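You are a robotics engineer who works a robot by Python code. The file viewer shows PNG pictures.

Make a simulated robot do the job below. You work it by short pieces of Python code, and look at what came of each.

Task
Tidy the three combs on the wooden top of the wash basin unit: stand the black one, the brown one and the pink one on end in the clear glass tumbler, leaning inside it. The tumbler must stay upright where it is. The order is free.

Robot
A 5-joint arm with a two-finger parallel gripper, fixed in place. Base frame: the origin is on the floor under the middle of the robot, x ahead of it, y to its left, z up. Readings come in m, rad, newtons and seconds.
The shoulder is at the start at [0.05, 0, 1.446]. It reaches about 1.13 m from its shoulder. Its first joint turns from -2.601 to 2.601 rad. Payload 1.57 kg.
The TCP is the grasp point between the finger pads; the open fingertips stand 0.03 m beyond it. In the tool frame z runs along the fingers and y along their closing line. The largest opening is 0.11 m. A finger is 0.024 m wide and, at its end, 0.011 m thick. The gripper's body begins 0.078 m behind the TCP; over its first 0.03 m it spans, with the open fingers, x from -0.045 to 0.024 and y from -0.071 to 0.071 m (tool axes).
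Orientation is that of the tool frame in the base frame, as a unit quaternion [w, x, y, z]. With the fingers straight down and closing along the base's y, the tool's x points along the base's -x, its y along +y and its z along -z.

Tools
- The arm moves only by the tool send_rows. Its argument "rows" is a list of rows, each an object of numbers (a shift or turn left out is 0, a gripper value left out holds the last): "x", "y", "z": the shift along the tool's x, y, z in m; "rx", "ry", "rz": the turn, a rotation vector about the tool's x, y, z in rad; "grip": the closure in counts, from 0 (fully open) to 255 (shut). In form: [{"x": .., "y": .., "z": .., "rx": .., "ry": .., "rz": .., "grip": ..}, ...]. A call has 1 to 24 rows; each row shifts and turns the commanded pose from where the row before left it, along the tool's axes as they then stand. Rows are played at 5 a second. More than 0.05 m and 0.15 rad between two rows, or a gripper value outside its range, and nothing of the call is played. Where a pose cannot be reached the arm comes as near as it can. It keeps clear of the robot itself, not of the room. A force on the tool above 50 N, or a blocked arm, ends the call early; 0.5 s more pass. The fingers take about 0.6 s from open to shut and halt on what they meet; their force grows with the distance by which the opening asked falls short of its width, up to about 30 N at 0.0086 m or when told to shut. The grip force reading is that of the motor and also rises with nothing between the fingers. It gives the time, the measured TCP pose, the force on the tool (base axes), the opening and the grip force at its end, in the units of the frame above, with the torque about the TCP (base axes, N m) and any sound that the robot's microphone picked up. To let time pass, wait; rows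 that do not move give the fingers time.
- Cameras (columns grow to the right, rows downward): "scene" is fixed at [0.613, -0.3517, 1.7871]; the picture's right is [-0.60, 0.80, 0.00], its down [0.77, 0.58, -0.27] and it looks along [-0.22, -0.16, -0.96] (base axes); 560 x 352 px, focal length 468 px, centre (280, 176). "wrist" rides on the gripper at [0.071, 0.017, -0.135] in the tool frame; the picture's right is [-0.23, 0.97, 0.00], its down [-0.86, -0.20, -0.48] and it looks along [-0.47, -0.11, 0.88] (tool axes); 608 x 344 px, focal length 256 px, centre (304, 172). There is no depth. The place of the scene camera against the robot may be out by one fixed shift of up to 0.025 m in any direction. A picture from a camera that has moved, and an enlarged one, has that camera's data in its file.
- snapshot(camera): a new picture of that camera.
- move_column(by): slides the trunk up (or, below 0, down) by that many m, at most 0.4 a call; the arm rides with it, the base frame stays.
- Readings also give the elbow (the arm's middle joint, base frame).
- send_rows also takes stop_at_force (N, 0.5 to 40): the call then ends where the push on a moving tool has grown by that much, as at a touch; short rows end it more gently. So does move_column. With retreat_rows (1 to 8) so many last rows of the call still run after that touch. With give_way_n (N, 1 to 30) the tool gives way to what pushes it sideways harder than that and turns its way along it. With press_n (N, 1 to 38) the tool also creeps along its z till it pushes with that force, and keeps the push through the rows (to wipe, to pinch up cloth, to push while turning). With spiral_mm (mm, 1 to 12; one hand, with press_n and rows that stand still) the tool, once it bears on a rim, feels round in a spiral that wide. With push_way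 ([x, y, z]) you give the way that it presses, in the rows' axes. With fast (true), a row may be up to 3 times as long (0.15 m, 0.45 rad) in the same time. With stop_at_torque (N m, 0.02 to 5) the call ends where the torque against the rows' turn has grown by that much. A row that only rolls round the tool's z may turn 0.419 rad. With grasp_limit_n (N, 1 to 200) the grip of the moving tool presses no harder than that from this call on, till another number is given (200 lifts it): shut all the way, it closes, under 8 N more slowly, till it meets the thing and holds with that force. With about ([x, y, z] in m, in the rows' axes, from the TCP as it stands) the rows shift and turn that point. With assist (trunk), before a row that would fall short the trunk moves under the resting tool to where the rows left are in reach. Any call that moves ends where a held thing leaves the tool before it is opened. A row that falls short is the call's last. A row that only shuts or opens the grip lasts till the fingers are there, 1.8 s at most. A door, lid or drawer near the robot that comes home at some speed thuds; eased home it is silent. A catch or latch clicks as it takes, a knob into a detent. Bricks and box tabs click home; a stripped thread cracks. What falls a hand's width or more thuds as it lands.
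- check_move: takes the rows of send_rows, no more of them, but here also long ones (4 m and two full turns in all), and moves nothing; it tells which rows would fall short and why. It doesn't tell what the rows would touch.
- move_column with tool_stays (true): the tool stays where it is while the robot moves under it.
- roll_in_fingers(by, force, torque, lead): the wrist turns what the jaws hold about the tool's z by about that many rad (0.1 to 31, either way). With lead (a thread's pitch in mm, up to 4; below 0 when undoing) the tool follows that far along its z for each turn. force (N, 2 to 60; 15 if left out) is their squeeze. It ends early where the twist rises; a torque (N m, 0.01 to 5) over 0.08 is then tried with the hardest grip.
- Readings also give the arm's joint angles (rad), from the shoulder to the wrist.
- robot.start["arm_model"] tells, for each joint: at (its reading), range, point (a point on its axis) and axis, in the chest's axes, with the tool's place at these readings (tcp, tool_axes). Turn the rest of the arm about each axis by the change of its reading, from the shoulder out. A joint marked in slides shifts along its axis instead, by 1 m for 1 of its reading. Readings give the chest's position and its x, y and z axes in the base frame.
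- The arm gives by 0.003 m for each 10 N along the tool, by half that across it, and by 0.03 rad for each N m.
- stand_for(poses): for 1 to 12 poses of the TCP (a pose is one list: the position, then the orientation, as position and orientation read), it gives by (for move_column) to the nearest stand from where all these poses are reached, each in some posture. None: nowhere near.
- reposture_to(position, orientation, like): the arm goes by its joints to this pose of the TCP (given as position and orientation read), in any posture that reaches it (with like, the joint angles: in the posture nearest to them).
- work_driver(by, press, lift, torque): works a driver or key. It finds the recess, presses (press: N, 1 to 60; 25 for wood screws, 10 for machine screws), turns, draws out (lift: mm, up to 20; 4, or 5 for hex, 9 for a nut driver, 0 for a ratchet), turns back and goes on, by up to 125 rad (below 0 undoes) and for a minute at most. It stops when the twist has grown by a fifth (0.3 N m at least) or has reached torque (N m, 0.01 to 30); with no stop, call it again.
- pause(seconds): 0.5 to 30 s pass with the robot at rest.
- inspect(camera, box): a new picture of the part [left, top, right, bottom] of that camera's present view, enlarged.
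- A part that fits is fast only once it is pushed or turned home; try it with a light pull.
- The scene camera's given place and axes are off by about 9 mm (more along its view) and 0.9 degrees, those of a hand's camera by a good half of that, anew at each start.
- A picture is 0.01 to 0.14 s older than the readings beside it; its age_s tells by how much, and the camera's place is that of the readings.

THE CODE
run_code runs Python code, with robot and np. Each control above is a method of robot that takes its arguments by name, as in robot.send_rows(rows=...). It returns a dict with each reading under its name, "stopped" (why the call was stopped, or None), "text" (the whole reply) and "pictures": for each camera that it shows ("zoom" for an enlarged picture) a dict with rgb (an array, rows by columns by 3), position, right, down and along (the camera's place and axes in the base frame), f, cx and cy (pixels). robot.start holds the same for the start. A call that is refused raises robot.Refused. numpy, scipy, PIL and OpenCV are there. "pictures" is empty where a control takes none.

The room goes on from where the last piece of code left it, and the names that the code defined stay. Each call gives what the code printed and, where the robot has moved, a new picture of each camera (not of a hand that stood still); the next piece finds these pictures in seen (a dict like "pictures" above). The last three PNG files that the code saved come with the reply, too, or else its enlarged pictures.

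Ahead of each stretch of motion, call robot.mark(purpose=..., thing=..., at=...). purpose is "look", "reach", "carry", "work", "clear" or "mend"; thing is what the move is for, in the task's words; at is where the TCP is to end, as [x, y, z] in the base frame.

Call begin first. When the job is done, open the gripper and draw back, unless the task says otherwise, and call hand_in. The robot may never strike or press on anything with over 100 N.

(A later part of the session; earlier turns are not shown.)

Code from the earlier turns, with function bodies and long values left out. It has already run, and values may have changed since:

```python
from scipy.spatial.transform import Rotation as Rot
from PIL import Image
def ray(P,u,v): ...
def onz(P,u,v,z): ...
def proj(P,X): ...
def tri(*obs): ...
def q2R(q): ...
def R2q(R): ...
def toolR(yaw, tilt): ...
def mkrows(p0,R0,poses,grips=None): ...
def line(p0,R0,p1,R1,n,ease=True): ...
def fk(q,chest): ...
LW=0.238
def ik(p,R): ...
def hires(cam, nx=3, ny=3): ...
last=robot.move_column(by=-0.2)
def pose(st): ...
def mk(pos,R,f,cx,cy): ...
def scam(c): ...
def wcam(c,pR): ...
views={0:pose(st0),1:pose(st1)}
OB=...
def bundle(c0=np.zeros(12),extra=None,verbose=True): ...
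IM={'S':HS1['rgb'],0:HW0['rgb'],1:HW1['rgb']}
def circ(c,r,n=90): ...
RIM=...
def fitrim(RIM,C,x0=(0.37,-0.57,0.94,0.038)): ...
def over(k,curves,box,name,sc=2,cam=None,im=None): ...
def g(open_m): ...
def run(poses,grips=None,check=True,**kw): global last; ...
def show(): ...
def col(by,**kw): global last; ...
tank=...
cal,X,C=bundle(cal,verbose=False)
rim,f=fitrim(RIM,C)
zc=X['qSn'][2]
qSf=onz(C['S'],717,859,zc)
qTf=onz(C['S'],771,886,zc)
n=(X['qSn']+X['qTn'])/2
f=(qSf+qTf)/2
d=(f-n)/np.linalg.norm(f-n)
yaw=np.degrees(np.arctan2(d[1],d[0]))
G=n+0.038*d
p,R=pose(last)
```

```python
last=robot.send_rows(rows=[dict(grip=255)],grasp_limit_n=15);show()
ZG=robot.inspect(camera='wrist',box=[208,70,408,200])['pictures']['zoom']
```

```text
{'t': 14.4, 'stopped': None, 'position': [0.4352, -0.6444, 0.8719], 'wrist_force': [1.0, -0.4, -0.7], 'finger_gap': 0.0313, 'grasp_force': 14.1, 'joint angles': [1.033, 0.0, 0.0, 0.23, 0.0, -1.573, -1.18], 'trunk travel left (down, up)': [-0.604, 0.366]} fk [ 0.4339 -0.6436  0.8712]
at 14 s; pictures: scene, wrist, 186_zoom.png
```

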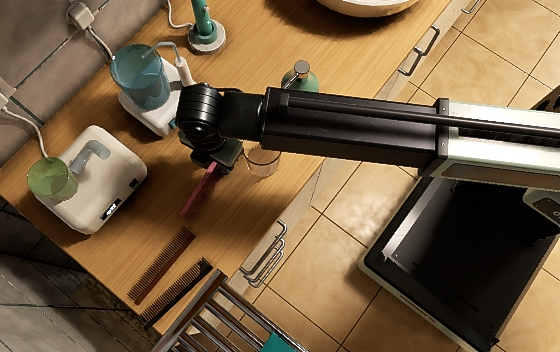

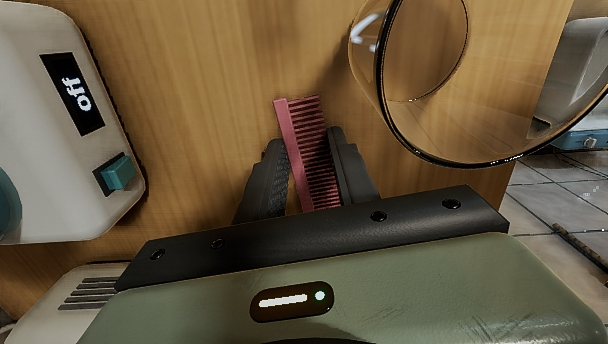

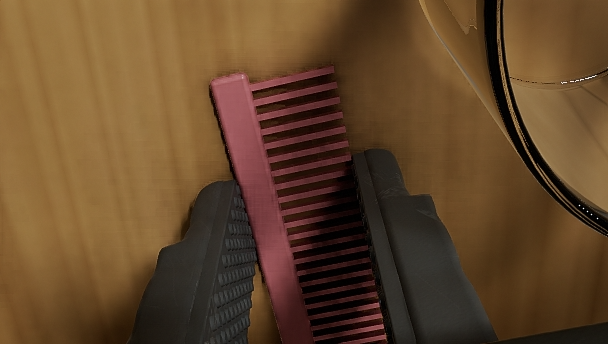

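```python
from scipy.spatial import cKDTree
TC=np.array([0.3712,-0.5789]);ZT_=0.839
def boxpts(lo,hi,s=0.008):
    ax=[np.linspace(a,b,max(2,int((b-a)/s)+1)) for a,b in zip(lo,hi)];P=np.stack(np.meshgrid(*ax,indexing='ij'),-1).reshape(-1,3)
    m=np.any(np.isclose(P,lo)|np.isclose(P,hi),1);return P[m]
def cyl(c,r,z0,z1,top=False):
    P=[circ([c[0],c[1],z],r,48) for z in np.arange(z1,z0,-0.005)]
    if top: P+=[circ([c[0],c[1],z1],rr,24) for rr in np.arange(0,r,0.006)]
    return np.vstack(P)
OBST={'tumbler':cyl(TC,0.0388,0.84,0.932),'tank':cyl(tank,0.05,0.84,1.008),'flosser':np.vstack([boxpts([0.33,-0.9,0.84],[0.46,-0.76,0.91]),boxpts([0.34,-0.825,0.9],[0.40,-0.775,1.06])]),
'soap':np.vstack([cyl([0.217,-0.6],0.042,0.84,0.95),cyl([0.217,-0.6],0.018,0.95,1.0,True),boxpts([0.217,-0.61,0.97],[0.29,-0.59,1.0])]),
'rack':boxpts([0.60,-0.48,1.075],[0.9,-0.02,1.112]),'neb':np.vstack([boxpts([0.54,-0.92,0.84],[0.71,-0.73,0.93]),boxpts([0.57,-0.89,0.93],[0.72,-0.79,1.03])])}
HAND=np.vstack([boxpts([-0.012,-0.042,-0.078],[0.012,0.042,0.0]),boxpts([-0.012,-0.036,0],[0.012,0.036,0.03],0.005),boxpts([-0.025,-0.071,-0.16],[0.024,0.071,-0.078]),boxpts([-0.06,-0.025,-0.16],[0,0.025,-0.078]),boxpts([0.02,-0.03,-0.17],[0.095,0.065,-0.115]),boxpts([-0.045,-0.045,-0.238],[0.045,0.045,-0.16])])
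ARM=boxpts([-0.4,-0.055,-0.05],[0.052,0.055,0.07],0.01)
def clear(poses,held=None):
    T={k:cKDTree(v) for k,v in OBST.items()};out={}
    for i,(p,R) in enumerate(poses):
        q,w=ik(p,R);parts={'hand':HAND@R.T+p,'arm':ARM@Rot.from_euler('z',-q[0]).as_matrix().T+w}
        if held is not None: parts['comb']=held@R.T+p
        for a,P in parts.items():
            for k,t in T.items():
                dd=t.query(P,distance_upper_bound=0.08)[0].min()
                if dd<out.get((a,k),(0.08,))[0]: out[(a,k)]=(round(float(dd),3),i)
    return out
def jpath(qa,qb,wz,n,shape=None):
    out=[]
    for i in range(1,n+1):
        s=i/n;s=0.55*s+0.45*(3*s*s-2*s**3)
        sv=np.full(7,s)
        if shape is not None: sv=s+np.array(shape)*s*(1-s)
        out.append(fk(qa+(qb-qa)*sv,[0,0,wz]))
    return out
def steps(p,R,poses):
    rows=mkrows(p,R,poses);return max(np.linalg.norm([r['x'],r['y'],r['z']]) for r in rows),max(np.linalg.norm([r['rx'],r['ry'],r['rz']]) for r in rows)
def ik(p,R):
    w=np.array(p)-LW*R[:,2]
    d=w[:2]-[0.05,0];r=np.linalg.norm(d);az=np.arctan2(d[1],d[0])
    e=np.array([np.cos(az),np.sin(az),0]);l=np.array([-np.sin(az),np.cos(az),0]);z=R[:,2]
    q=np.array([-az,0,0,r-0.5496+0.02967,np.arctan2(z@l,-z[2]),-np.arccos(z@e),0.])
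    _,Rq=fk(q,[0,0,0]);M=Rq.T@R;q[6]=np.arctan2(M[1,0],M[0,0]);return q,w
def chestz(): return 1.475-last['trunk travel left (down, up)'][1]
PSI=60;U=-np.array([np.cos(np.radians(PSI)),np.sin(np.radians(PSI))])
p,R=pose(last);foot_t=np.array([(R.T@(f-p))[0],0,0.029]);top_t=np.array([(R.T@(n-p))[0],0,0.029]);print(foot_t,top_t)
held=boxpts([foot_t[0],-0.016,0.026],[top_t[0],0.016,0.032],0.004)
Rr=toolR(PSI,-76);pr=np.r_[TC+0.008*U,0.98]-Rr@foot_t
qb,w=ik(pr,Rr);qa=np.array(last['joint angles']);print(qa,qb,w,pr)
wz=w[2]
for shape in (None,[-0.6,0,0,-0.6,0.3,0,0],[0,0,0,-0.8,0.3,0,0],[0.3,0,0,-0.8,0.3,0,0]):
    P=jpath(qa,qb,wz,16,shape);print(shape,clear(P,held),steps(*fk(qa,[0,0,wz]),P))
    print(np.array([np.r_[p,p+R@foot_t] for p,R in P[1::2]]))
```

```text
[-0.1311  0.      0.029 ] [0.0361 0.     0.029 ]
[ 1.033  0.     0.     0.23   0.    -1.573 -1.18 ] [ 0.7343  0.      0.      0.0605 -1.3211 -1.3664 -1.6225] [ 0.4809 -0.3889  1.1718] [ 0.3654 -0.5889  1.1143]
None {('hand', 'tumbler'): (0.001, 4), ('hand', 'tank'): (0.075, 0), ('hand', 'flosser'): (0.065, 0), ('hand', 'soap'): (0.031, 9), ('comb', 'tumbler'): (0.0, 10), ('comb', 'soap'): (0.044, 8), ('arm', 'rack'): (0.044, 12), ('hand', 'rack'): (0.072, 11)} (np.float64(0.018819527650781244), np.float64(0.12021916622968433))
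[[ 0.4217 -0.6391  0.9357  0.5467 -0.614   0.8933]
 [ 0.4058 -0.6343  0.9431  0.5217 -0.6032  0.8828]
 [ 0.3891 -0.6298  0.9593  0.4906 -0.5947  0.8787]
 [ 0.3749 -0.6249  0.985   0.457  -0.5898  0.8847]
 [ 0.3656 -0.6185  1.0182  0.4251 -0.588   0.9017]
 [ 0.3619 -0.6096  1.0544  0.3985 -0.5876  0.9271]
 [ 0.3626 -0.599   1.0883  0.3792 -0.5871  0.9555]
 [ 0.3654 -0.5889  1.1144  0.3672 -0.5858  0.9801]]
[-0.6, 0, 0, -0.6, 0.3, 0, 0] {('hand', 'tumbler'): (0.005, 1), ('hand', 'tank'): (0.067, 1), ('hand', 'flosser'): (0.052, 2), ('hand', 'soap'): (0.038, 8), ('comb', 'tumbler'): (0.001, 10), ('comb', 'flosser'): (0.066, 3), ('comb', 'neb'): (0.08, 2), ('comb', 'soap'): (0.054, 12), ('arm', 'rack'): (0.044, 14), ('hand', 'rack'): (0.074, 12)} (np.float64(0.01992870698353596), np.float64(0.12193438415845928))
[[ 0.4103 -0.6553  0.9367  0.5344 -0.6328  0.8905]
 [ 0.3835 -0.6666  0.9478  0.4967 -0.6412  0.8802]
 [ 0.3608 -0.6727  0.9697  0.4574 -0.6461  0.8801]
 [ 0.3476 -0.6699  1.0003  0.4229 -0.6447  0.892 ]
 [ 0.3448 -0.657   1.0349  0.3972 -0.6358  0.913 ]
 [ 0.3498 -0.6358  1.0679  0.3809 -0.6206  0.9381]
 [ 0.358  -0.611   1.0953  0.3718 -0.6023  0.9619]
 [ 0.3654 -0.5889  1.1144  0.3672 -0.5858  0.9801]]
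[0, 0, 0, -0.8, 0.3, 0, 0] {('hand', 'tumbler'): (0.008, 1), ('hand', 'tank'): (0.07, 0), ('hand', 'flosser'): (0.058, 3), ('hand', 'soap'): (0.057, 10), ('comb', 'tumbler'): (0.005, 11), ('comb', 'flosser'): (0.07, 3), ('arm', 'rack'): (0.028, 10), ('comb', 'soap'): (0.059, 15), ('hand', 'rack'): (0.058, 10)} (np.float64(0.019410058158244425), np.float64(0.12335536397905239))
[[ 0.4212 -0.6523  0.9367  0.545  -0.628   0.8905]
 [ 0.4062 -0.6611  0.9478  0.5186 -0.6323  0.8802]
 [ 0.3925 -0.6656  0.9697  0.4879 -0.6351  0.8801]
 [ 0.3826 -0.6624  1.0003  0.4567 -0.6339  0.892 ]
 [ 0.3764 -0.6501  1.0349  0.428  -0.6269  0.913 ]
 [ 0.3724 -0.6307  1.0679  0.403  -0.6145  0.9381]
 [ 0.3688 -0.6084  1.0953  0.3824 -0.5995  0.9619]
 [ 0.3654 -0.5889  1.1144  0.3672 -0.5858  0.9801]]
[0.3, 0, 0, -0.8, 0.3, 0, 0] {('hand', 'tumbler'): (0.009, 1), ('hand', 'tank'): (0.071, 0), ('hand', 'flosser'): (0.062, 0), ('hand', 'soap'): (0.065, 10), ('comb', 'tumbler'): (0.004, 11), ('comb', 'flosser'): (0.075, 3), ('arm', 'rack'): (0.021, 10), ('hand', 'rack'): (0.049, 10), ('comb', 'soap'): (0.059, 15)} (np.float64(0.019296516156660663), np.float64(0.12408805534071345))
[[ 0.4259 -0.6496  0.9367  0.5495 -0.6244  0.8905]
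 [ 0.4159 -0.6557  0.9478  0.5279 -0.6253  0.8802]
 [ 0.406  -0.6585  0.9697  0.5007 -0.6261  0.8801]
 [ 0.3974 -0.6548  1.0003  0.4708 -0.6246  0.892 ]
 [ 0.3896 -0.6434  1.0349  0.4406 -0.619   0.913 ]
 [ 0.3816 -0.6258  1.0679  0.412  -0.6093  0.9381]
 [ 0.3731 -0.606   1.0953  0.3867 -0.5971  0.9619]
 [ 0.3654 -0.5889  1.1144  0.3672 -0.5858  0.9801]]
at 14 s; pictures: none, as the robot has not moved
```

```python
PSI=63;U=-np.array([np.cos(np.radians(PSI)),np.sin(np.radians(PSI))])
Rr=toolR(PSI,-76);pr=np.r_[TC+0.008*U,0.852]-Rr@foot_t
qb,w=ik(pr,Rr);print(qb,w,pr)
P=jpath(qa,qb,1.25,15);print(clear(P,held),steps(*fk(qa,[0,0,1.25]),P))
print(clear([fk(qb,[0,0,z]) for z in np.linspace(1.25,w[2],10)],held))
robot.mark(purpose='carry',thing='pink comb',at=[float(v) for v in pr])
col(1.25-chestz())
ZG2=robot.inspect(camera='wrist',box=[208,70,408,200])['pictures']['zoom']
```

```text
[ 0.739   0.      0.      0.0494 -1.3178 -1.3111 -1.6371] [ 0.4708 -0.3835  1.0438] [ 0.3659 -0.5892  0.9863]
{('hand', 'tumbler'): (0.051, 2), ('hand', 'flosser'): (0.074, 0), ('comb', 'tumbler'): (0.04, 7), ('comb', 'soap'): (0.063, 5), ('hand', 'soap'): (0.057, 6)} (np.float64(0.020087204365977135), np.float64(0.1305583810972425))
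{('comb', 'soap'): (0.045, 9), ('arm', 'rack'): (0.054, 9), ('comb', 'tumbler'): (0.004, 9), ('hand', 'soap'): (0.029, 9), ('hand', 'tumbler'): (0.036, 9)}
{'t': 16.6, 'stopped': None, 'position': [0.4353, -0.6439, 1.0127], 'wrist_force': [0.4, -0.7, -0.3], 'finger_gap': 0.0313, 'grasp_force': 13.8, 'joint angles': [1.033, 0.0, 0.0, 0.23, 0.0, -1.573, -1.18], 'trunk travel left (down, up)': [-0.745, 0.225]} fk [ 0.4339 -0.6436  1.0122]
at 17 s; pictures: scene, wrist, 189_zoom.png
```

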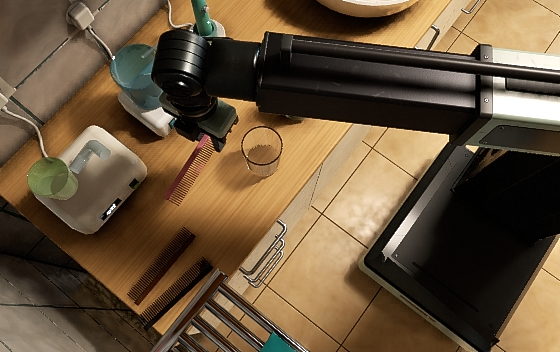

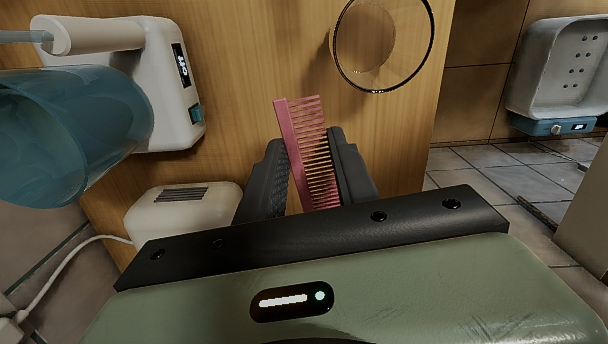

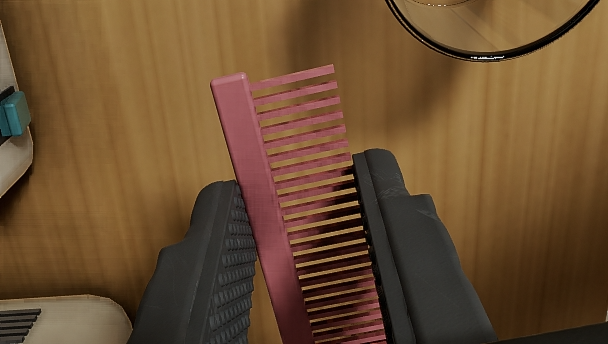

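```python
def combpts(p,R,foot,top,w=0.0155):
    return np.array([p+R@(e+[0,s*w,0]) for e in (foot,top) for s in (-1,1)])
def zoomcam(cam,box):
    z=robot.inspect(camera=cam,box=box)['pictures']['zoom']
    c=dict(scam(cal) if cam=='scene' else wcam(cal,pose(last)));c.update(f=z['f'],cx=z['cx'],cy=z['cy'],rgb=z['rgb']);return c
def zover(cam,box,curves,name):
    c=zoomcam(cam,box);h,w=c['rgb'].shape[:2];over(None,curves,[0,0,w,h],name,2,c,c['rgb']);return c
zover('scene',[140,115,300,215],[combpts(*pose(last),foot_t,top_t),circ(rim[:3],rim[3],24)],'d.png')
run(jpath(np.array(last['joint angles']),qb,chestz(),15))
zs=zover('scene',[180,80,340,185],[combpts(*pose(last),foot_t,top_t),circ(rim[:3],rim[3],24)],'e.png')
print(pose(last)[0]+pose(last)[1]@foot_t, np.array(last['position'])+q2R(last['orientation'])@foot_t)
```

```text
{'t': 19.9, 'stopped': None, 'position': [0.3662, -0.5897, 1.1923], 'wrist_force': [-0.4, 0.3, 0.0], 'finger_gap': 0.0313, 'grasp_force': 13.9, 'joint angles': [0.737, 0.0, 0.0, 0.051, -1.321, -1.318, -1.63], 'trunk travel left (down, up)': [-0.745, 0.225]} fk [ 0.3668 -0.589   1.1932]
[ 0.3688 -0.5864  1.0589] [ 0.3684 -0.587   1.058 ]
at 20 s; pictures: scene, wrist, d.png, e.png
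```

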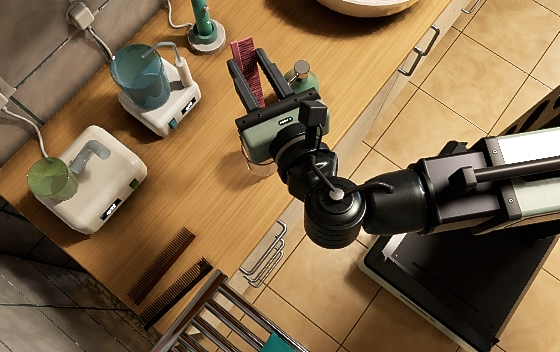

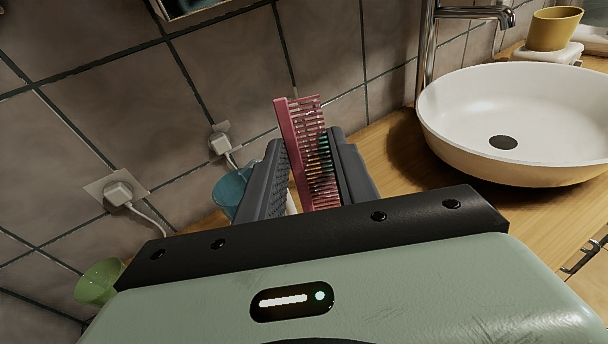

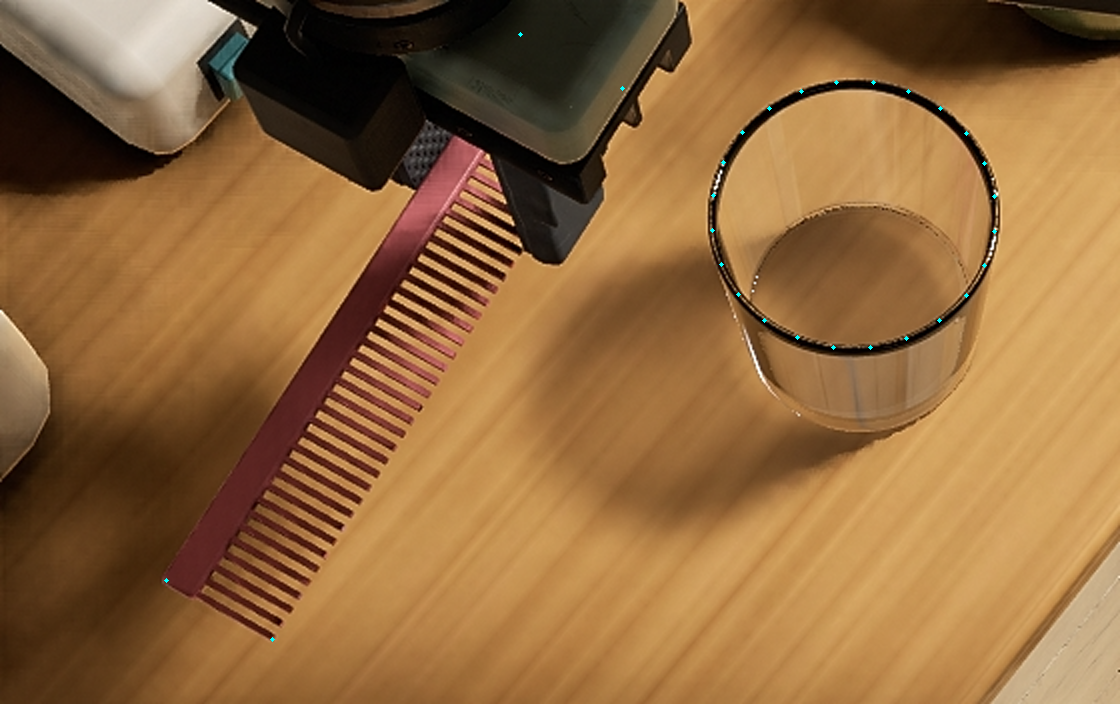

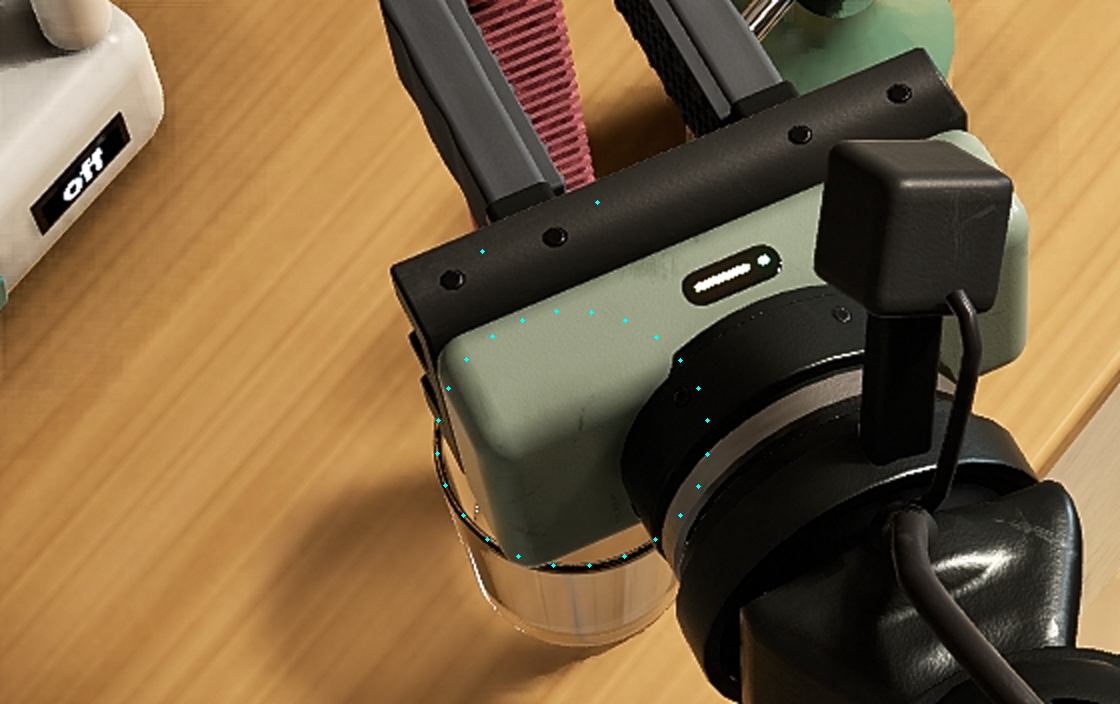

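```python
fl,ff=fitrim({'S':[(1052,576),(991,625),(1105,605)],2:[(1802,90),(1758,212),(1665,269),(1772,10)],0:[(562,150),(581,205),(572,108)]},C,(0.37,-0.58,0.85,0.03));print(fl,ff)
def footz(): 
    p,R=pose(last);return (p+R@foot_t)[2]
col(0.945-footz())
zs=zover('scene',[190,95,330,185],[combpts(*pose(last),foot_t,top_t),circ(rim[:3],rim[3],24)],'e.png')
```

```text
[ 0.3711 -0.5784  0.8463  0.0331] [ 0.0001 -0.0003 -0.001  -0.0002  0.0001  0.0006  0.0001  0.0002 -0.0009
  0.0013]
{'t': 21.5, 'stopped': None, 'position': [0.3664, -0.5896, 1.0786], 'wrist_force': [-0.2, 0.3, 0.1], 'finger_gap': 0.0313, 'grasp_force': 14.6, 'joint angles': [0.738, 0.0, 0.0, 0.051, -1.319, -1.318, -1.63], 'trunk travel left (down, up)': [-0.631, 0.339]} fk [ 0.3663 -0.5893  1.0787]
at 22 s; pictures: scene, wrist, e.png
```

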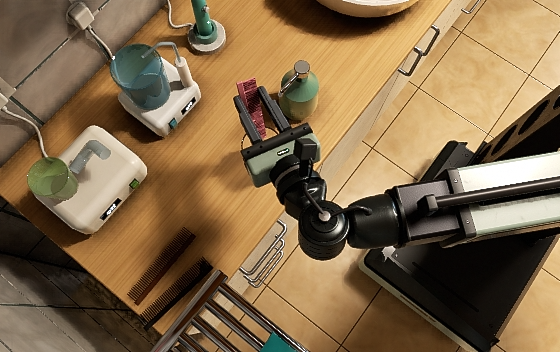

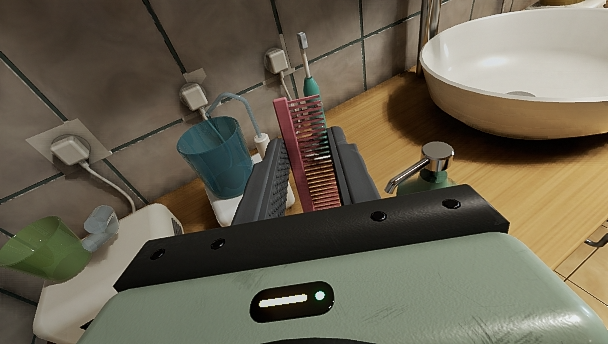

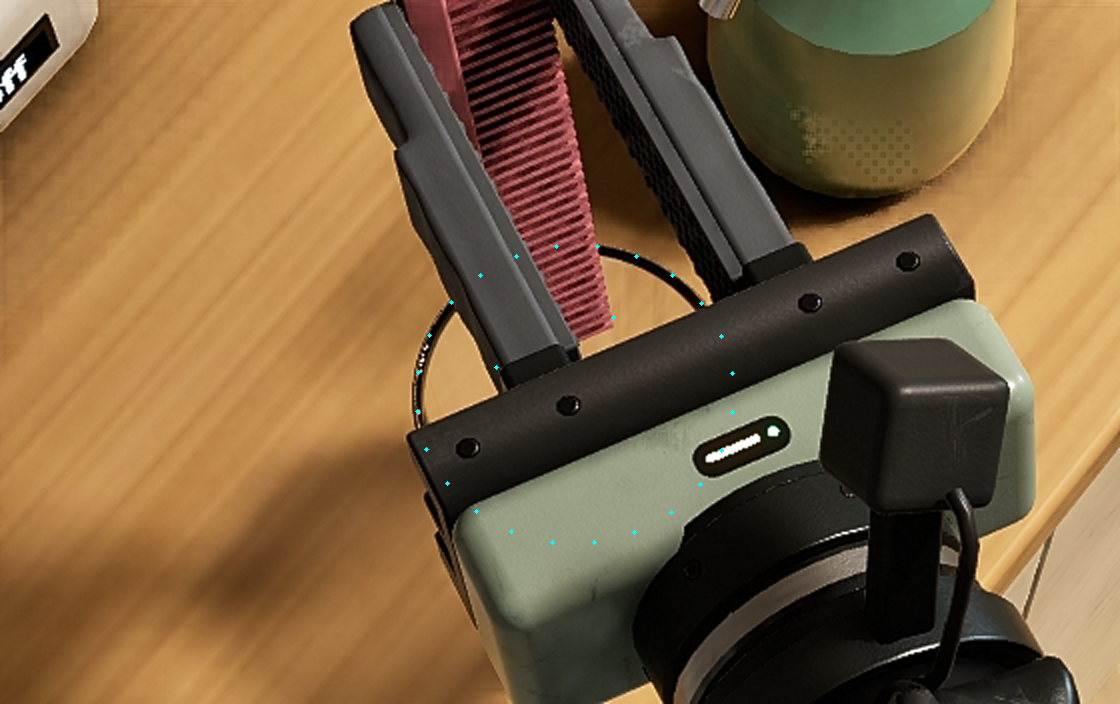

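```python
col(0.857-footz())
col(0.847-footz(),stop_at_force=1.5);print(footz())
zs=zover('scene',[200,105,320,185],[circ(rim[:3],rim[3],24)],'e.png')
zw=zover('wrist',[208,70,408,200],[],'d.png')
```

```text
{'t': 23.1, 'stopped': None, 'position': [0.3667, -0.5898, 0.9911], 'wrist_force': [-0.2, -0.7, -1.0], 'finger_gap': 0.0313, 'grasp_force': 13.8, 'joint angles': [0.738, 0.0, 0.0, 0.051, -1.318, -1.318, -1.63], 'trunk travel left (down, up)': [-0.543, 0.427]} fk [ 0.3663 -0.5892  0.9905]
{'t': 24.2, 'stopped': 'the force on the tool changed by as much as was asked; the commanded pose is now the measured one', 'position': [0.367, -0.5892, 0.9871], 'wrist_force': [0.2, -0.3, 0.0], 'finger_gap': 0.0313, 'grasp_force': 14.0, 'joint angles': [0.738, 0.0, 0.0, 0.051, -1.318, -1.316, -1.63], 'trunk travel left (down, up)': [-0.539, 0.431]} fk [ 0.3667 -0.5895  0.9865]
0.852278520594759
at 24 s; pictures: scene, wrist, e.png, d.png
```

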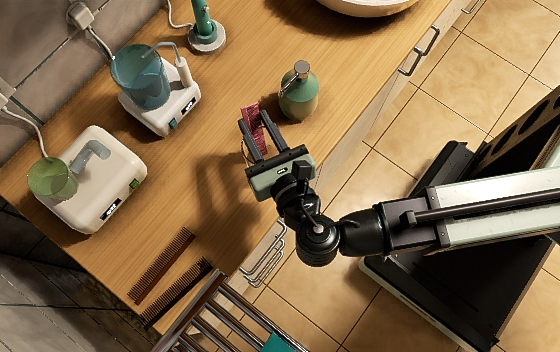

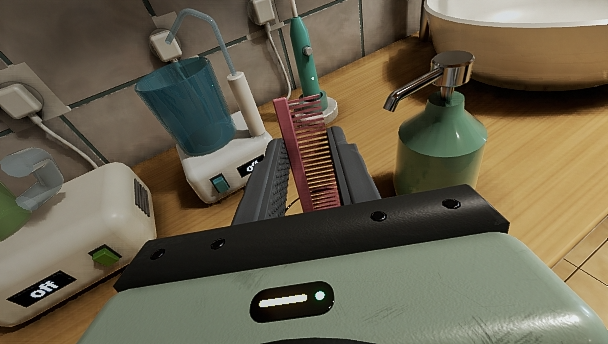

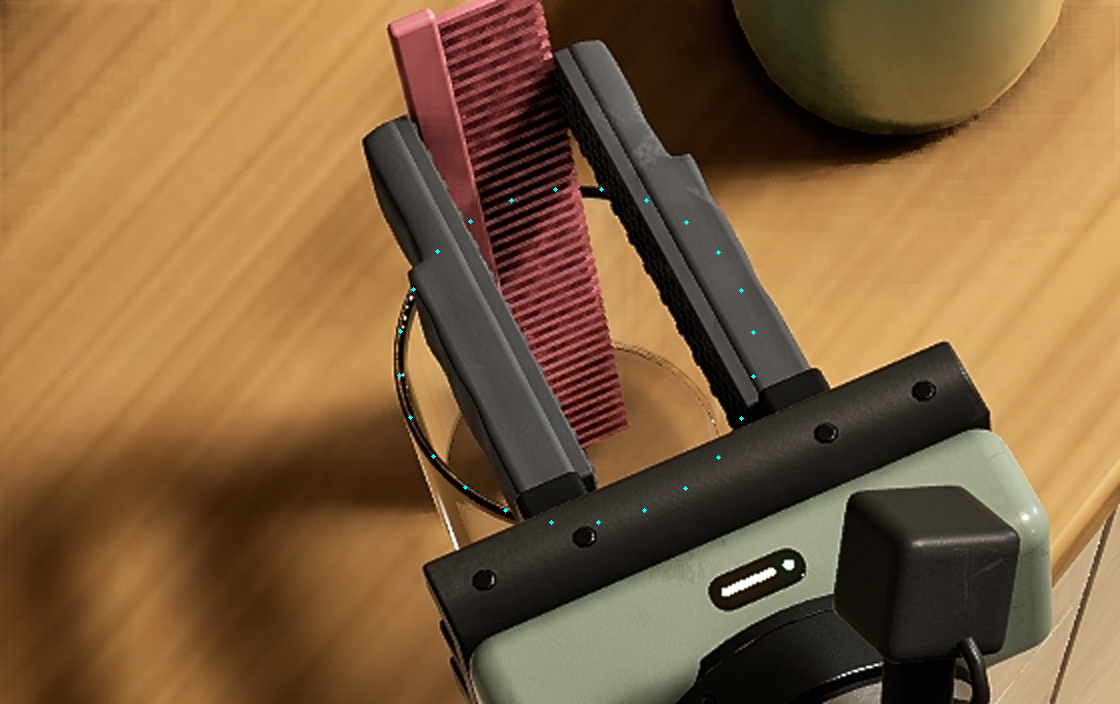

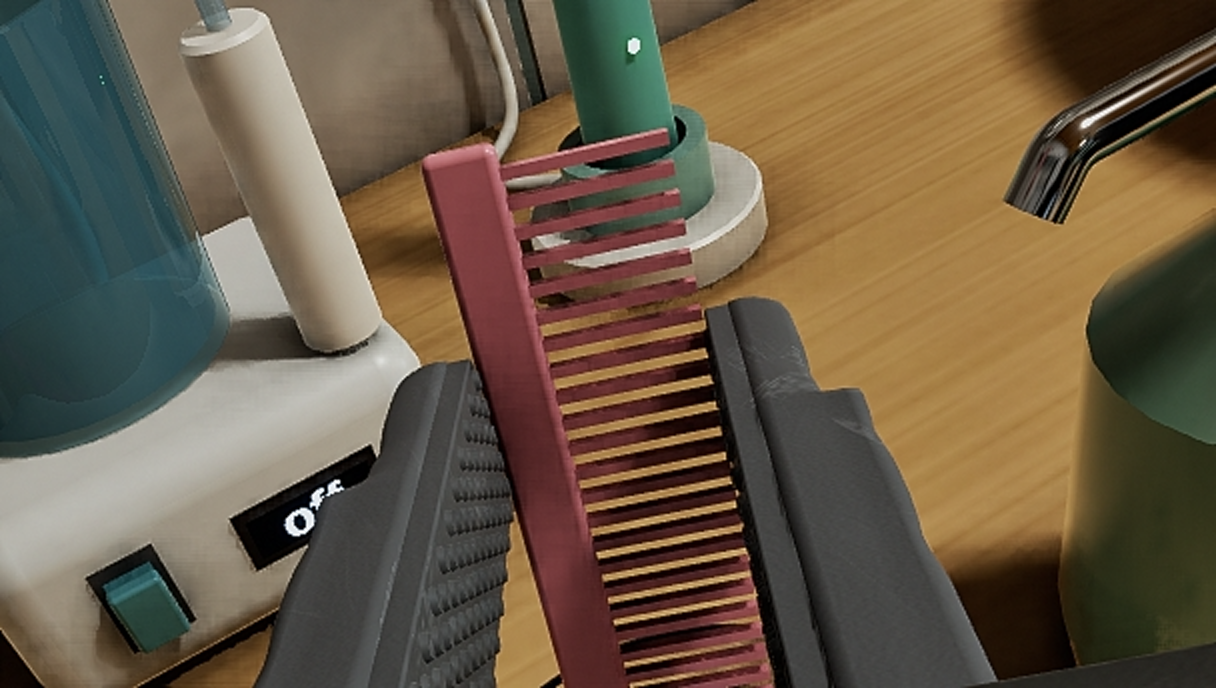

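```python
robot.mark(purpose='clear',thing='pink comb',at=[float(v) for v in pose(last)[0]])
last=robot.send_rows(rows=[dict(grip=g(0.05))]);show()
zs=zover('scene',[200,90,320,185],[circ(rim[:3],rim[3],24)],'e.png')
zw=zover('wrist',[208,70,408,220],[],'d.png')
```

```text
{'t': 25.0, 'stopped': None, 'position': [0.3671, -0.5893, 0.9869], 'wrist_force': [0.0, -1.0, 0.4], 'finger_gap': 0.0504, 'grasp_force': 0.0, 'joint angles': [0.738, 0.0, 0.0, 0.051, -1.316, -1.316, -1.63], 'trunk travel left (down, up)': [-0.539, 0.431]} fk [ 0.3668 -0.5894  0.9861]
at 25 s; pictures: scene, wrist, e.png, d.png
```

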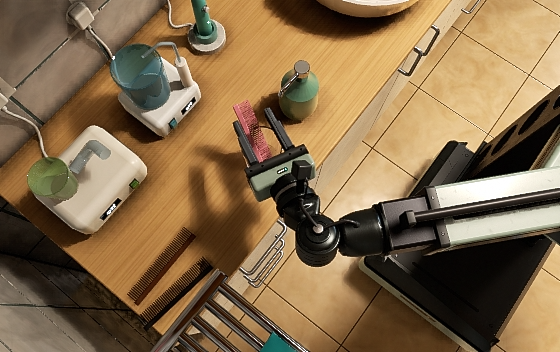

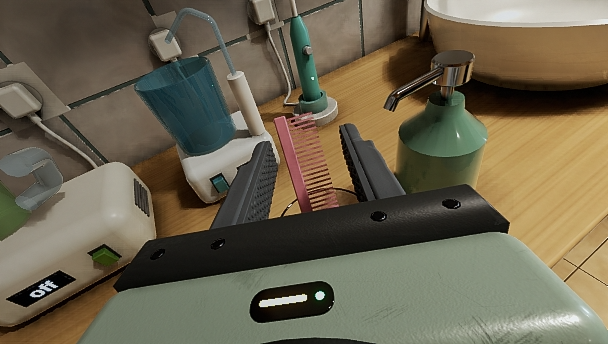

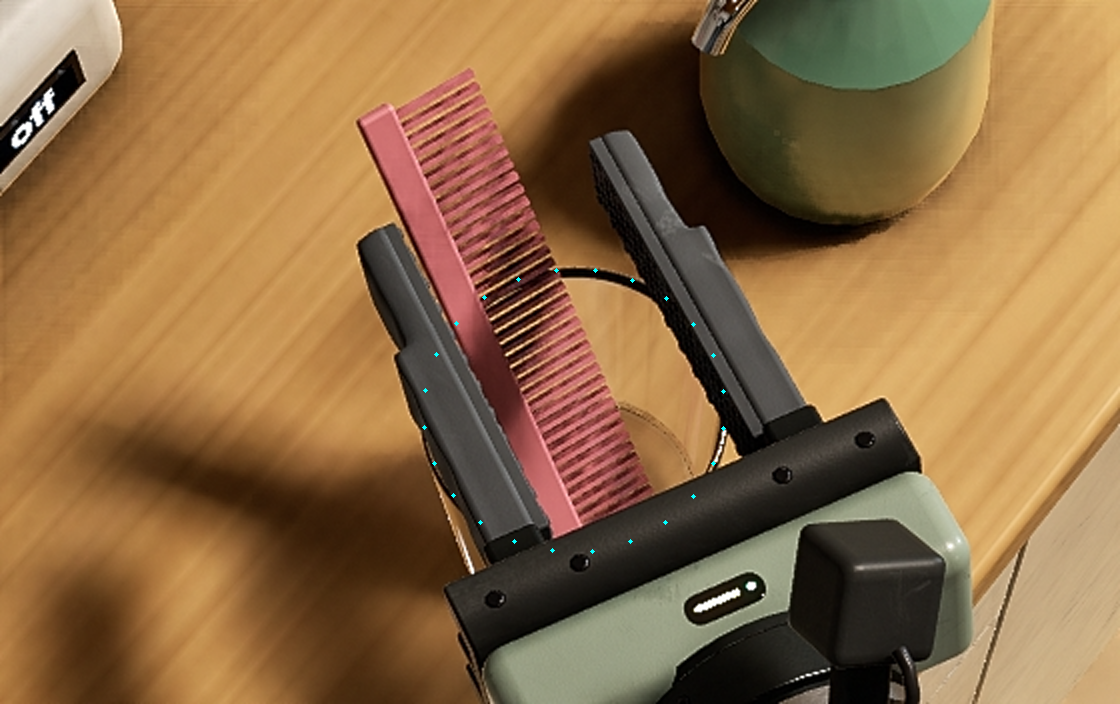

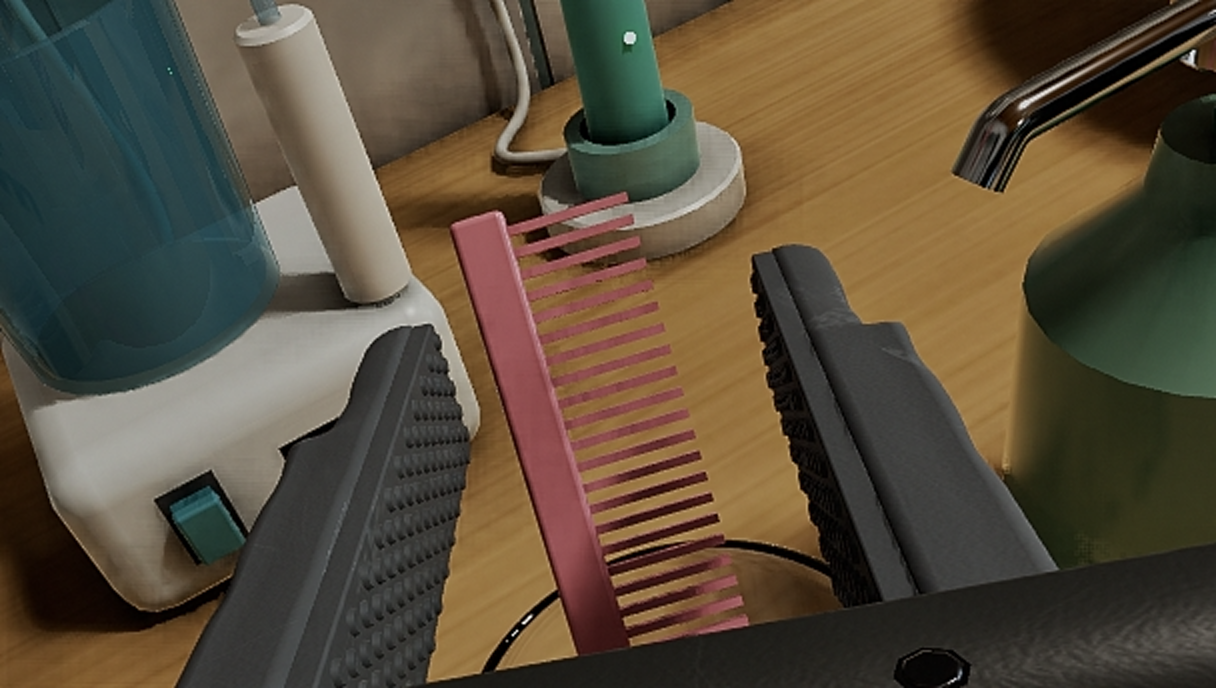

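```python
a1,e1=tri((zs,357/2,122/2),(zw,451/2,226/2));a2,e2=tri((zs,471/2,69/2),(zw,627/2,194/2));print(a1,e1,a2,e2)
ptop=(a1+a2)/2;uu=ptop[:2]-TC;print(np.linalg.norm(uu),np.degrees(np.arctan2(-uu[1],-uu[0])),np.degrees(np.arccos((ptop[2]-0.85)/0.167)))
uu/=np.linalg.norm(uu);pfoot=np.r_[TC-0.028*uu,0.85]
def slab(a,b,wv): return np.array([a+(b-a)*s+wv*t for s in np.linspace(0,1,50) for t in np.linspace(-.5,.5,10)])
OBST['pink']=slab(pfoot,ptop,a2-a1)
zc=0.840
bn=(X['bSn']+X['bTn'])/2;bf=(onz(C['S'],549,1223,zc)+onz(C['S'],506,1180,zc))/2;print(bn,bf,X['bSn'],onz(C['S'],549,1223,zc),onz(C['S'],506,1180,zc))
d=(bf-bn)/np.linalg.norm(bf-bn);yaw=np.degrees(np.arctan2(d[1],d[0]));G=bn+0.027*d;print(G,yaw,np.linalg.norm(bf-bn))
qa=np.array(last['joint angles']);qg,w=ik([G[0],G[1],0.871],toolR(yaw,0));print(qg,w)
for wz in (1.17,1.2,1.23):
    P=jpath(qa,qg,wz,16);print(wz,clear(P),steps(*fk(qa,[0,0,wz]),P))
print(clear([fk(qg,[0,0,z]) for z in np.linspace(1.2,w[2],6)]))
```

```text
[ 0.3613 -0.6513  0.9914] [0.001, 0.001] [ 0.3325 -0.639   0.9888] [0.0006, 0.0006]
0.07056300708309175 69.84357852867413 32.96096128849037
[ 0.5794 -0.6015  0.8398] [ 0.7488 -0.6027  0.84  ] [ 0.5791 -0.5859  0.8398] [ 0.7499 -0.5877  0.84  ] [ 0.7477 -0.6176  0.84  ]
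[ 0.6064 -0.6017  0.8398] -0.4026503817544463 0.1693902647644462
[ 0.8245  0.      0.      0.2996  0.     -1.5708 -0.8174] [ 0.6064 -0.6017  1.109 ]
1.17 {('hand', 'rack'): (0.019, 10), ('arm', 'rack'): (0.008, 6), ('hand', 'soap'): (0.073, 2), ('hand', 'pink'): (0.041, 5), ('hand', 'tumbler'): (0.031, 6), ('hand', 'neb'): (0.079, 10)} (np.float64(0.024409621410485877), np.float64(0.12979867443935786))
1.2 {('arm', 'rack'): (0.038, 5), ('hand', 'rack'): (0.029, 12), ('hand', 'pink'): (0.058, 5), ('hand', 'tumbler'): (0.054, 7)} (np.float64(0.024409621410485728), np.float64(0.12979867443935786))
1.23 {('arm', 'rack'): (0.068, 5), ('hand', 'rack'): (0.033, 12), ('hand', 'pink'): (0.074, 6), ('hand', 'tumbler'): (0.078, 8)} (np.float64(0.024409621410485877), np.float64(0.12979867443935786))
{('hand', 'rack'): (0.051, 2), ('arm', 'rack'): (0.023, 2), ('hand', 'neb'): (0.06, 5)}
at 25 s; pictures: none, as the robot has not moved
```

```python
for z in (1.08,1.09,1.10): print(onz(C[0],2295,665,z),onz(C['S'],890,1090,z),onz(C['S'],866,1075,z))
for shape in ([0.3,0,0,0.5,0,0,0],[0.5,0,0,0.8,0,0,0],[0.8,0,0,0.6,-0.2,0,0]):
    P=jpath(qa,qg,1.22,16,shape);print(shape,clear(P),steps(*fk(qa,[0,0,1.22]),P))
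```

```text
[ 0.6181 -0.0417  1.08  ] [ 0.6025 -0.4646  1.08  ] [ 0.6036 -0.4749  1.08  ]
[ 0.6103 -0.0521  1.09  ] [ 0.6025 -0.4632  1.09  ] [ 0.6036 -0.4733  1.09  ]
[ 0.6026 -0.0626  1.1   ] [ 0.6025 -0.4617  1.1   ] [ 0.6036 -0.4718  1.1   ]
[0.3, 0, 0, 0.5, 0, 0, 0] {('arm', 'rack'): (0.058, 4), ('hand', 'rack'): (0.04, 11), ('hand', 'pink'): (0.069, 5), ('hand', 'neb'): (0.075, 11)} (np.float64(0.025306130601869307), np.float64(0.1298755492637809))
[0.5, 0, 0, 0.8, 0, 0, 0] {('arm', 'rack'): (0.058, 3), ('hand', 'rack'): (0.048, 10), ('hand', 'pink'): (0.073, 4), ('hand', 'neb'): (0.066, 10)} (np.float64(0.02644241048077804), np.float64(0.1299268715041172))
[0.8, 0, 0, 0.6, -0.2, 0, 0] {('arm', 'rack'): (0.058, 4), ('hand', 'rack'): (0.05, 11), ('hand', 'pink'): (0.067, 6), ('hand', 'neb'): (0.066, 11)} (np.float64(0.024538956880050377), np.float64(0.12999652572372994))
at 25 s; pictures: none, as the robot has not moved
```

```python
OBST['rack']=boxpts([0.601,-0.478,1.08],[0.9,-0.04,1.117])
robot.mark(purpose='clear',thing='pink comb',at=[float(v) for v in fk(qa,[0,0,1.22])[0]])
col(1.22-chestz())
robot.mark(purpose='reach',thing='brown comb',at=[float(G[0]),float(G[1]),0.871])
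run(jpath(np.array(last['joint angles']),qg,chestz(),16,[0.6,0,0,0.7,-0.1,0,0]))
views[6]=pose(last);IM[6]=hires('wrist',4,4)['rgb'];HS6=hires('scene',4,4)['rgb']
Image.fromarray(IM[6][0:1000,600:2200]).save('d.png');Image.fromarray(HS6[300:1408,300:1600]).save('e.png')
print([proj(wcam(cal,views[6]),X[k])-[600,0] for k in ('bSn','bTn','bSf','kSn','kSf')])
```

```text
{'t': 27.4, 'stopped': None, 'position': [0.3654, -0.5896, 1.1621], 'wrist_force': [-0.3, -0.2, -0.5], 'finger_gap': 0.0504, 'grasp_force': 0.1, 'joint angles': [0.738, 0.0, 0.0, 0.051, -1.316, -1.316, -1.63], 'trunk travel left (down, up)': [-0.715, 0.255]} fk [ 0.3668 -0.5894  1.1621]
{'t': 30.9, 'stopped': None, 'position': [0.6064, -0.602, 0.9813], 'wrist_force': [-0.4, 0.5, -0.4], 'finger_gap': 0.0504, 'grasp_force': 0.0, 'joint angles': [0.824, 0.0, 0.0, 0.3, -0.005, -1.571, -0.815], 'trunk travel left (down, up)': [-0.715, 0.255]} fk [ 0.6061 -0.6025  0.9822]
1024.4 1216.0 688.0 1024.4 1216.0 688.0
1873.3 1120.0 704.0 1873.3 1120.0 704.0
[array([663.8297, 319.4823]), array([551.6886, 349.4201]), array([761.767 , 826.6395]), array([927.6686, 358.9097]), array([900.1535, 856.8453])]
at 31 s; pictures: scene, wrist, d.png, e.png
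```

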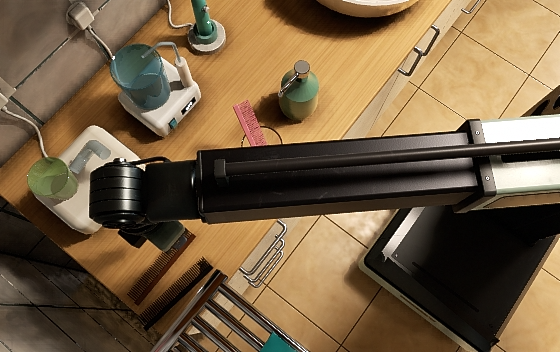

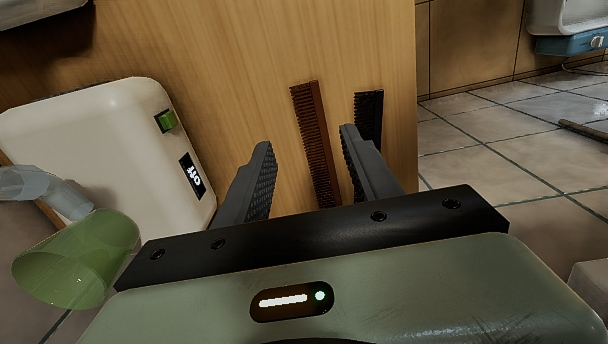

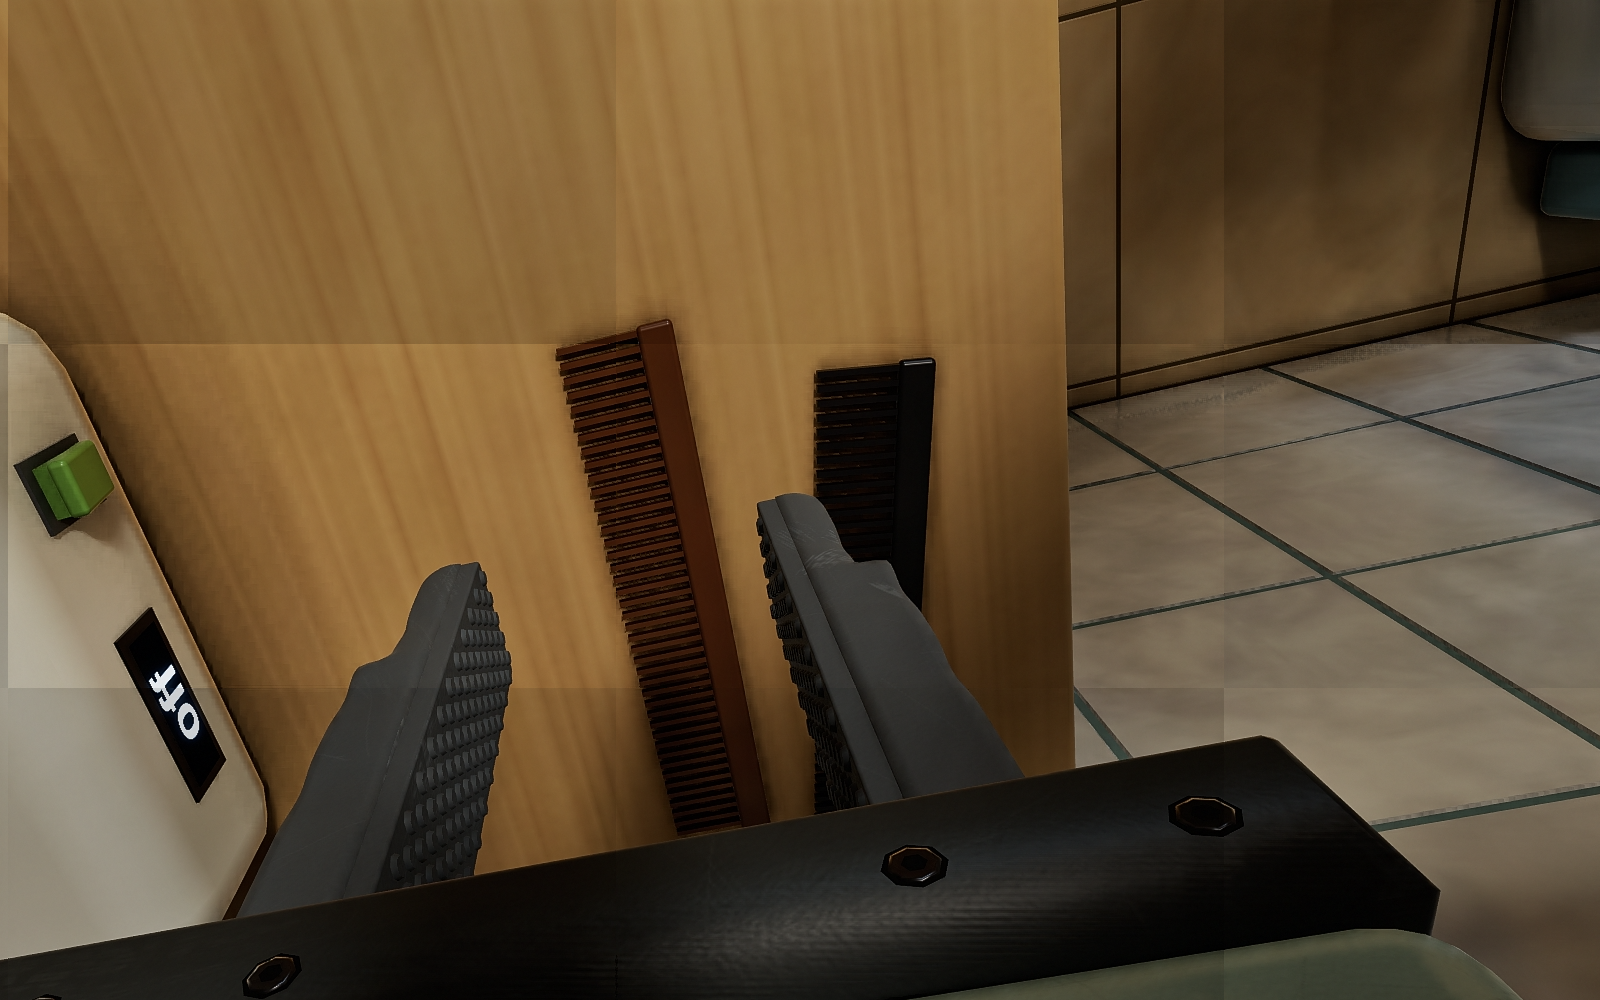

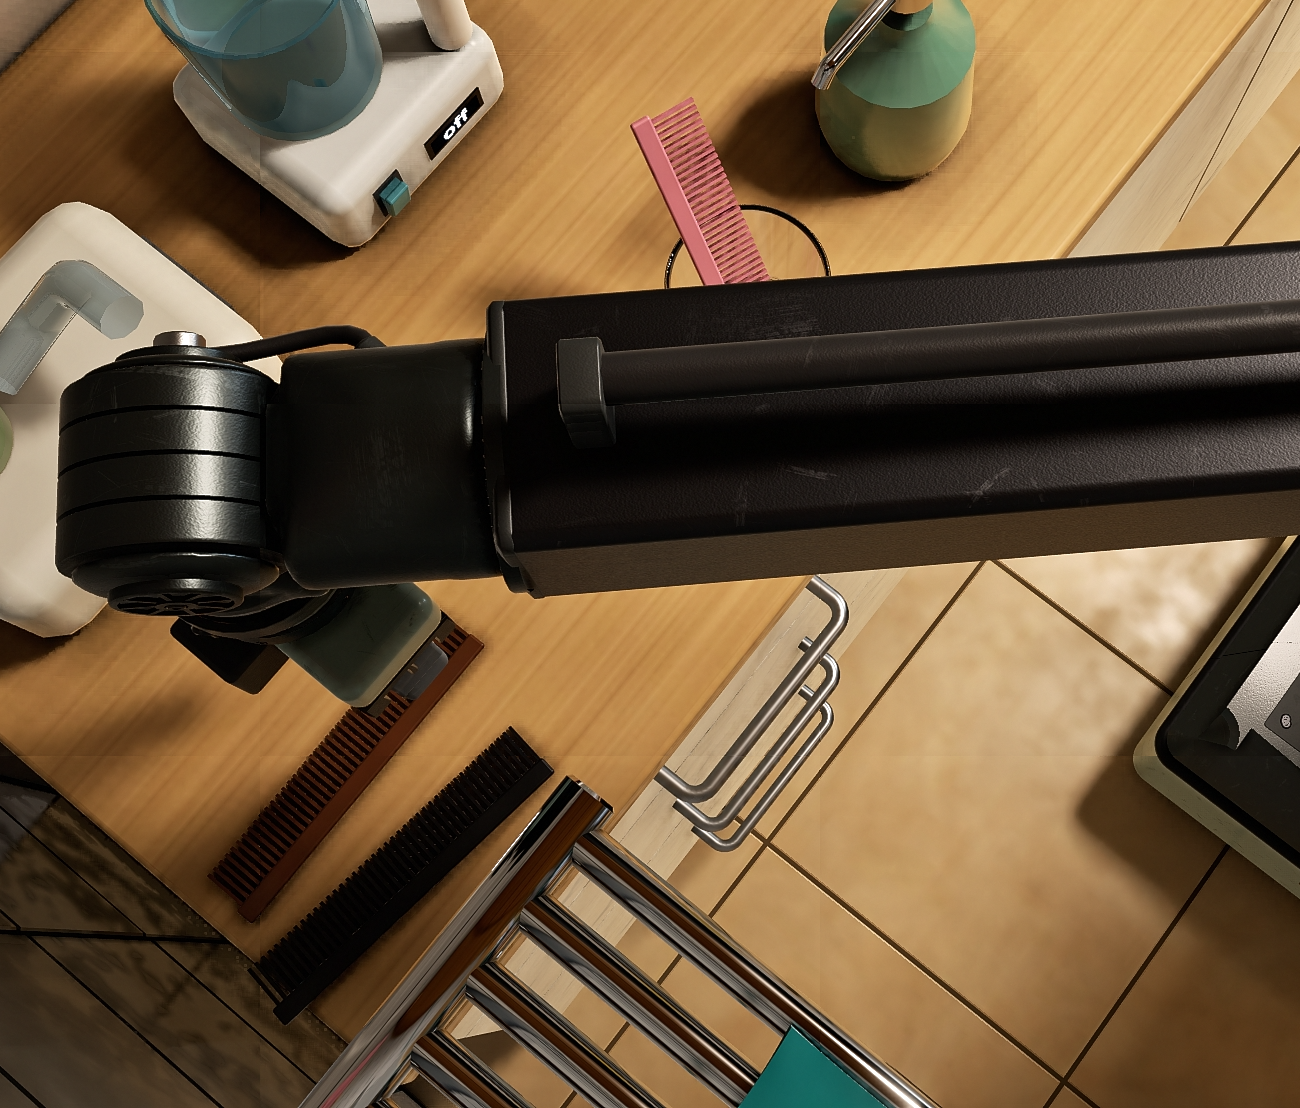

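```python
col(0.882-pose(last)[0][2])
zw=zover('wrist',[208,70,408,200],[np.array([X['bSn'],X['bTn']])],'d.png')
```

```text
{'t': 32.6, 'stopped': None, 'position': [0.6053, -0.6033, 0.8803], 'wrist_force': [0.6, 0.1, 0.0], 'finger_gap': 0.0504, 'grasp_force': 0.0, 'joint angles': [0.824, 0.0, 0.0, 0.3, -0.003, -1.571, -0.817], 'trunk travel left (down, up)': [-0.615, 0.355]} fk [ 0.6065 -0.6021  0.8822]
at 33 s; pictures: scene, wrist, d.png
```

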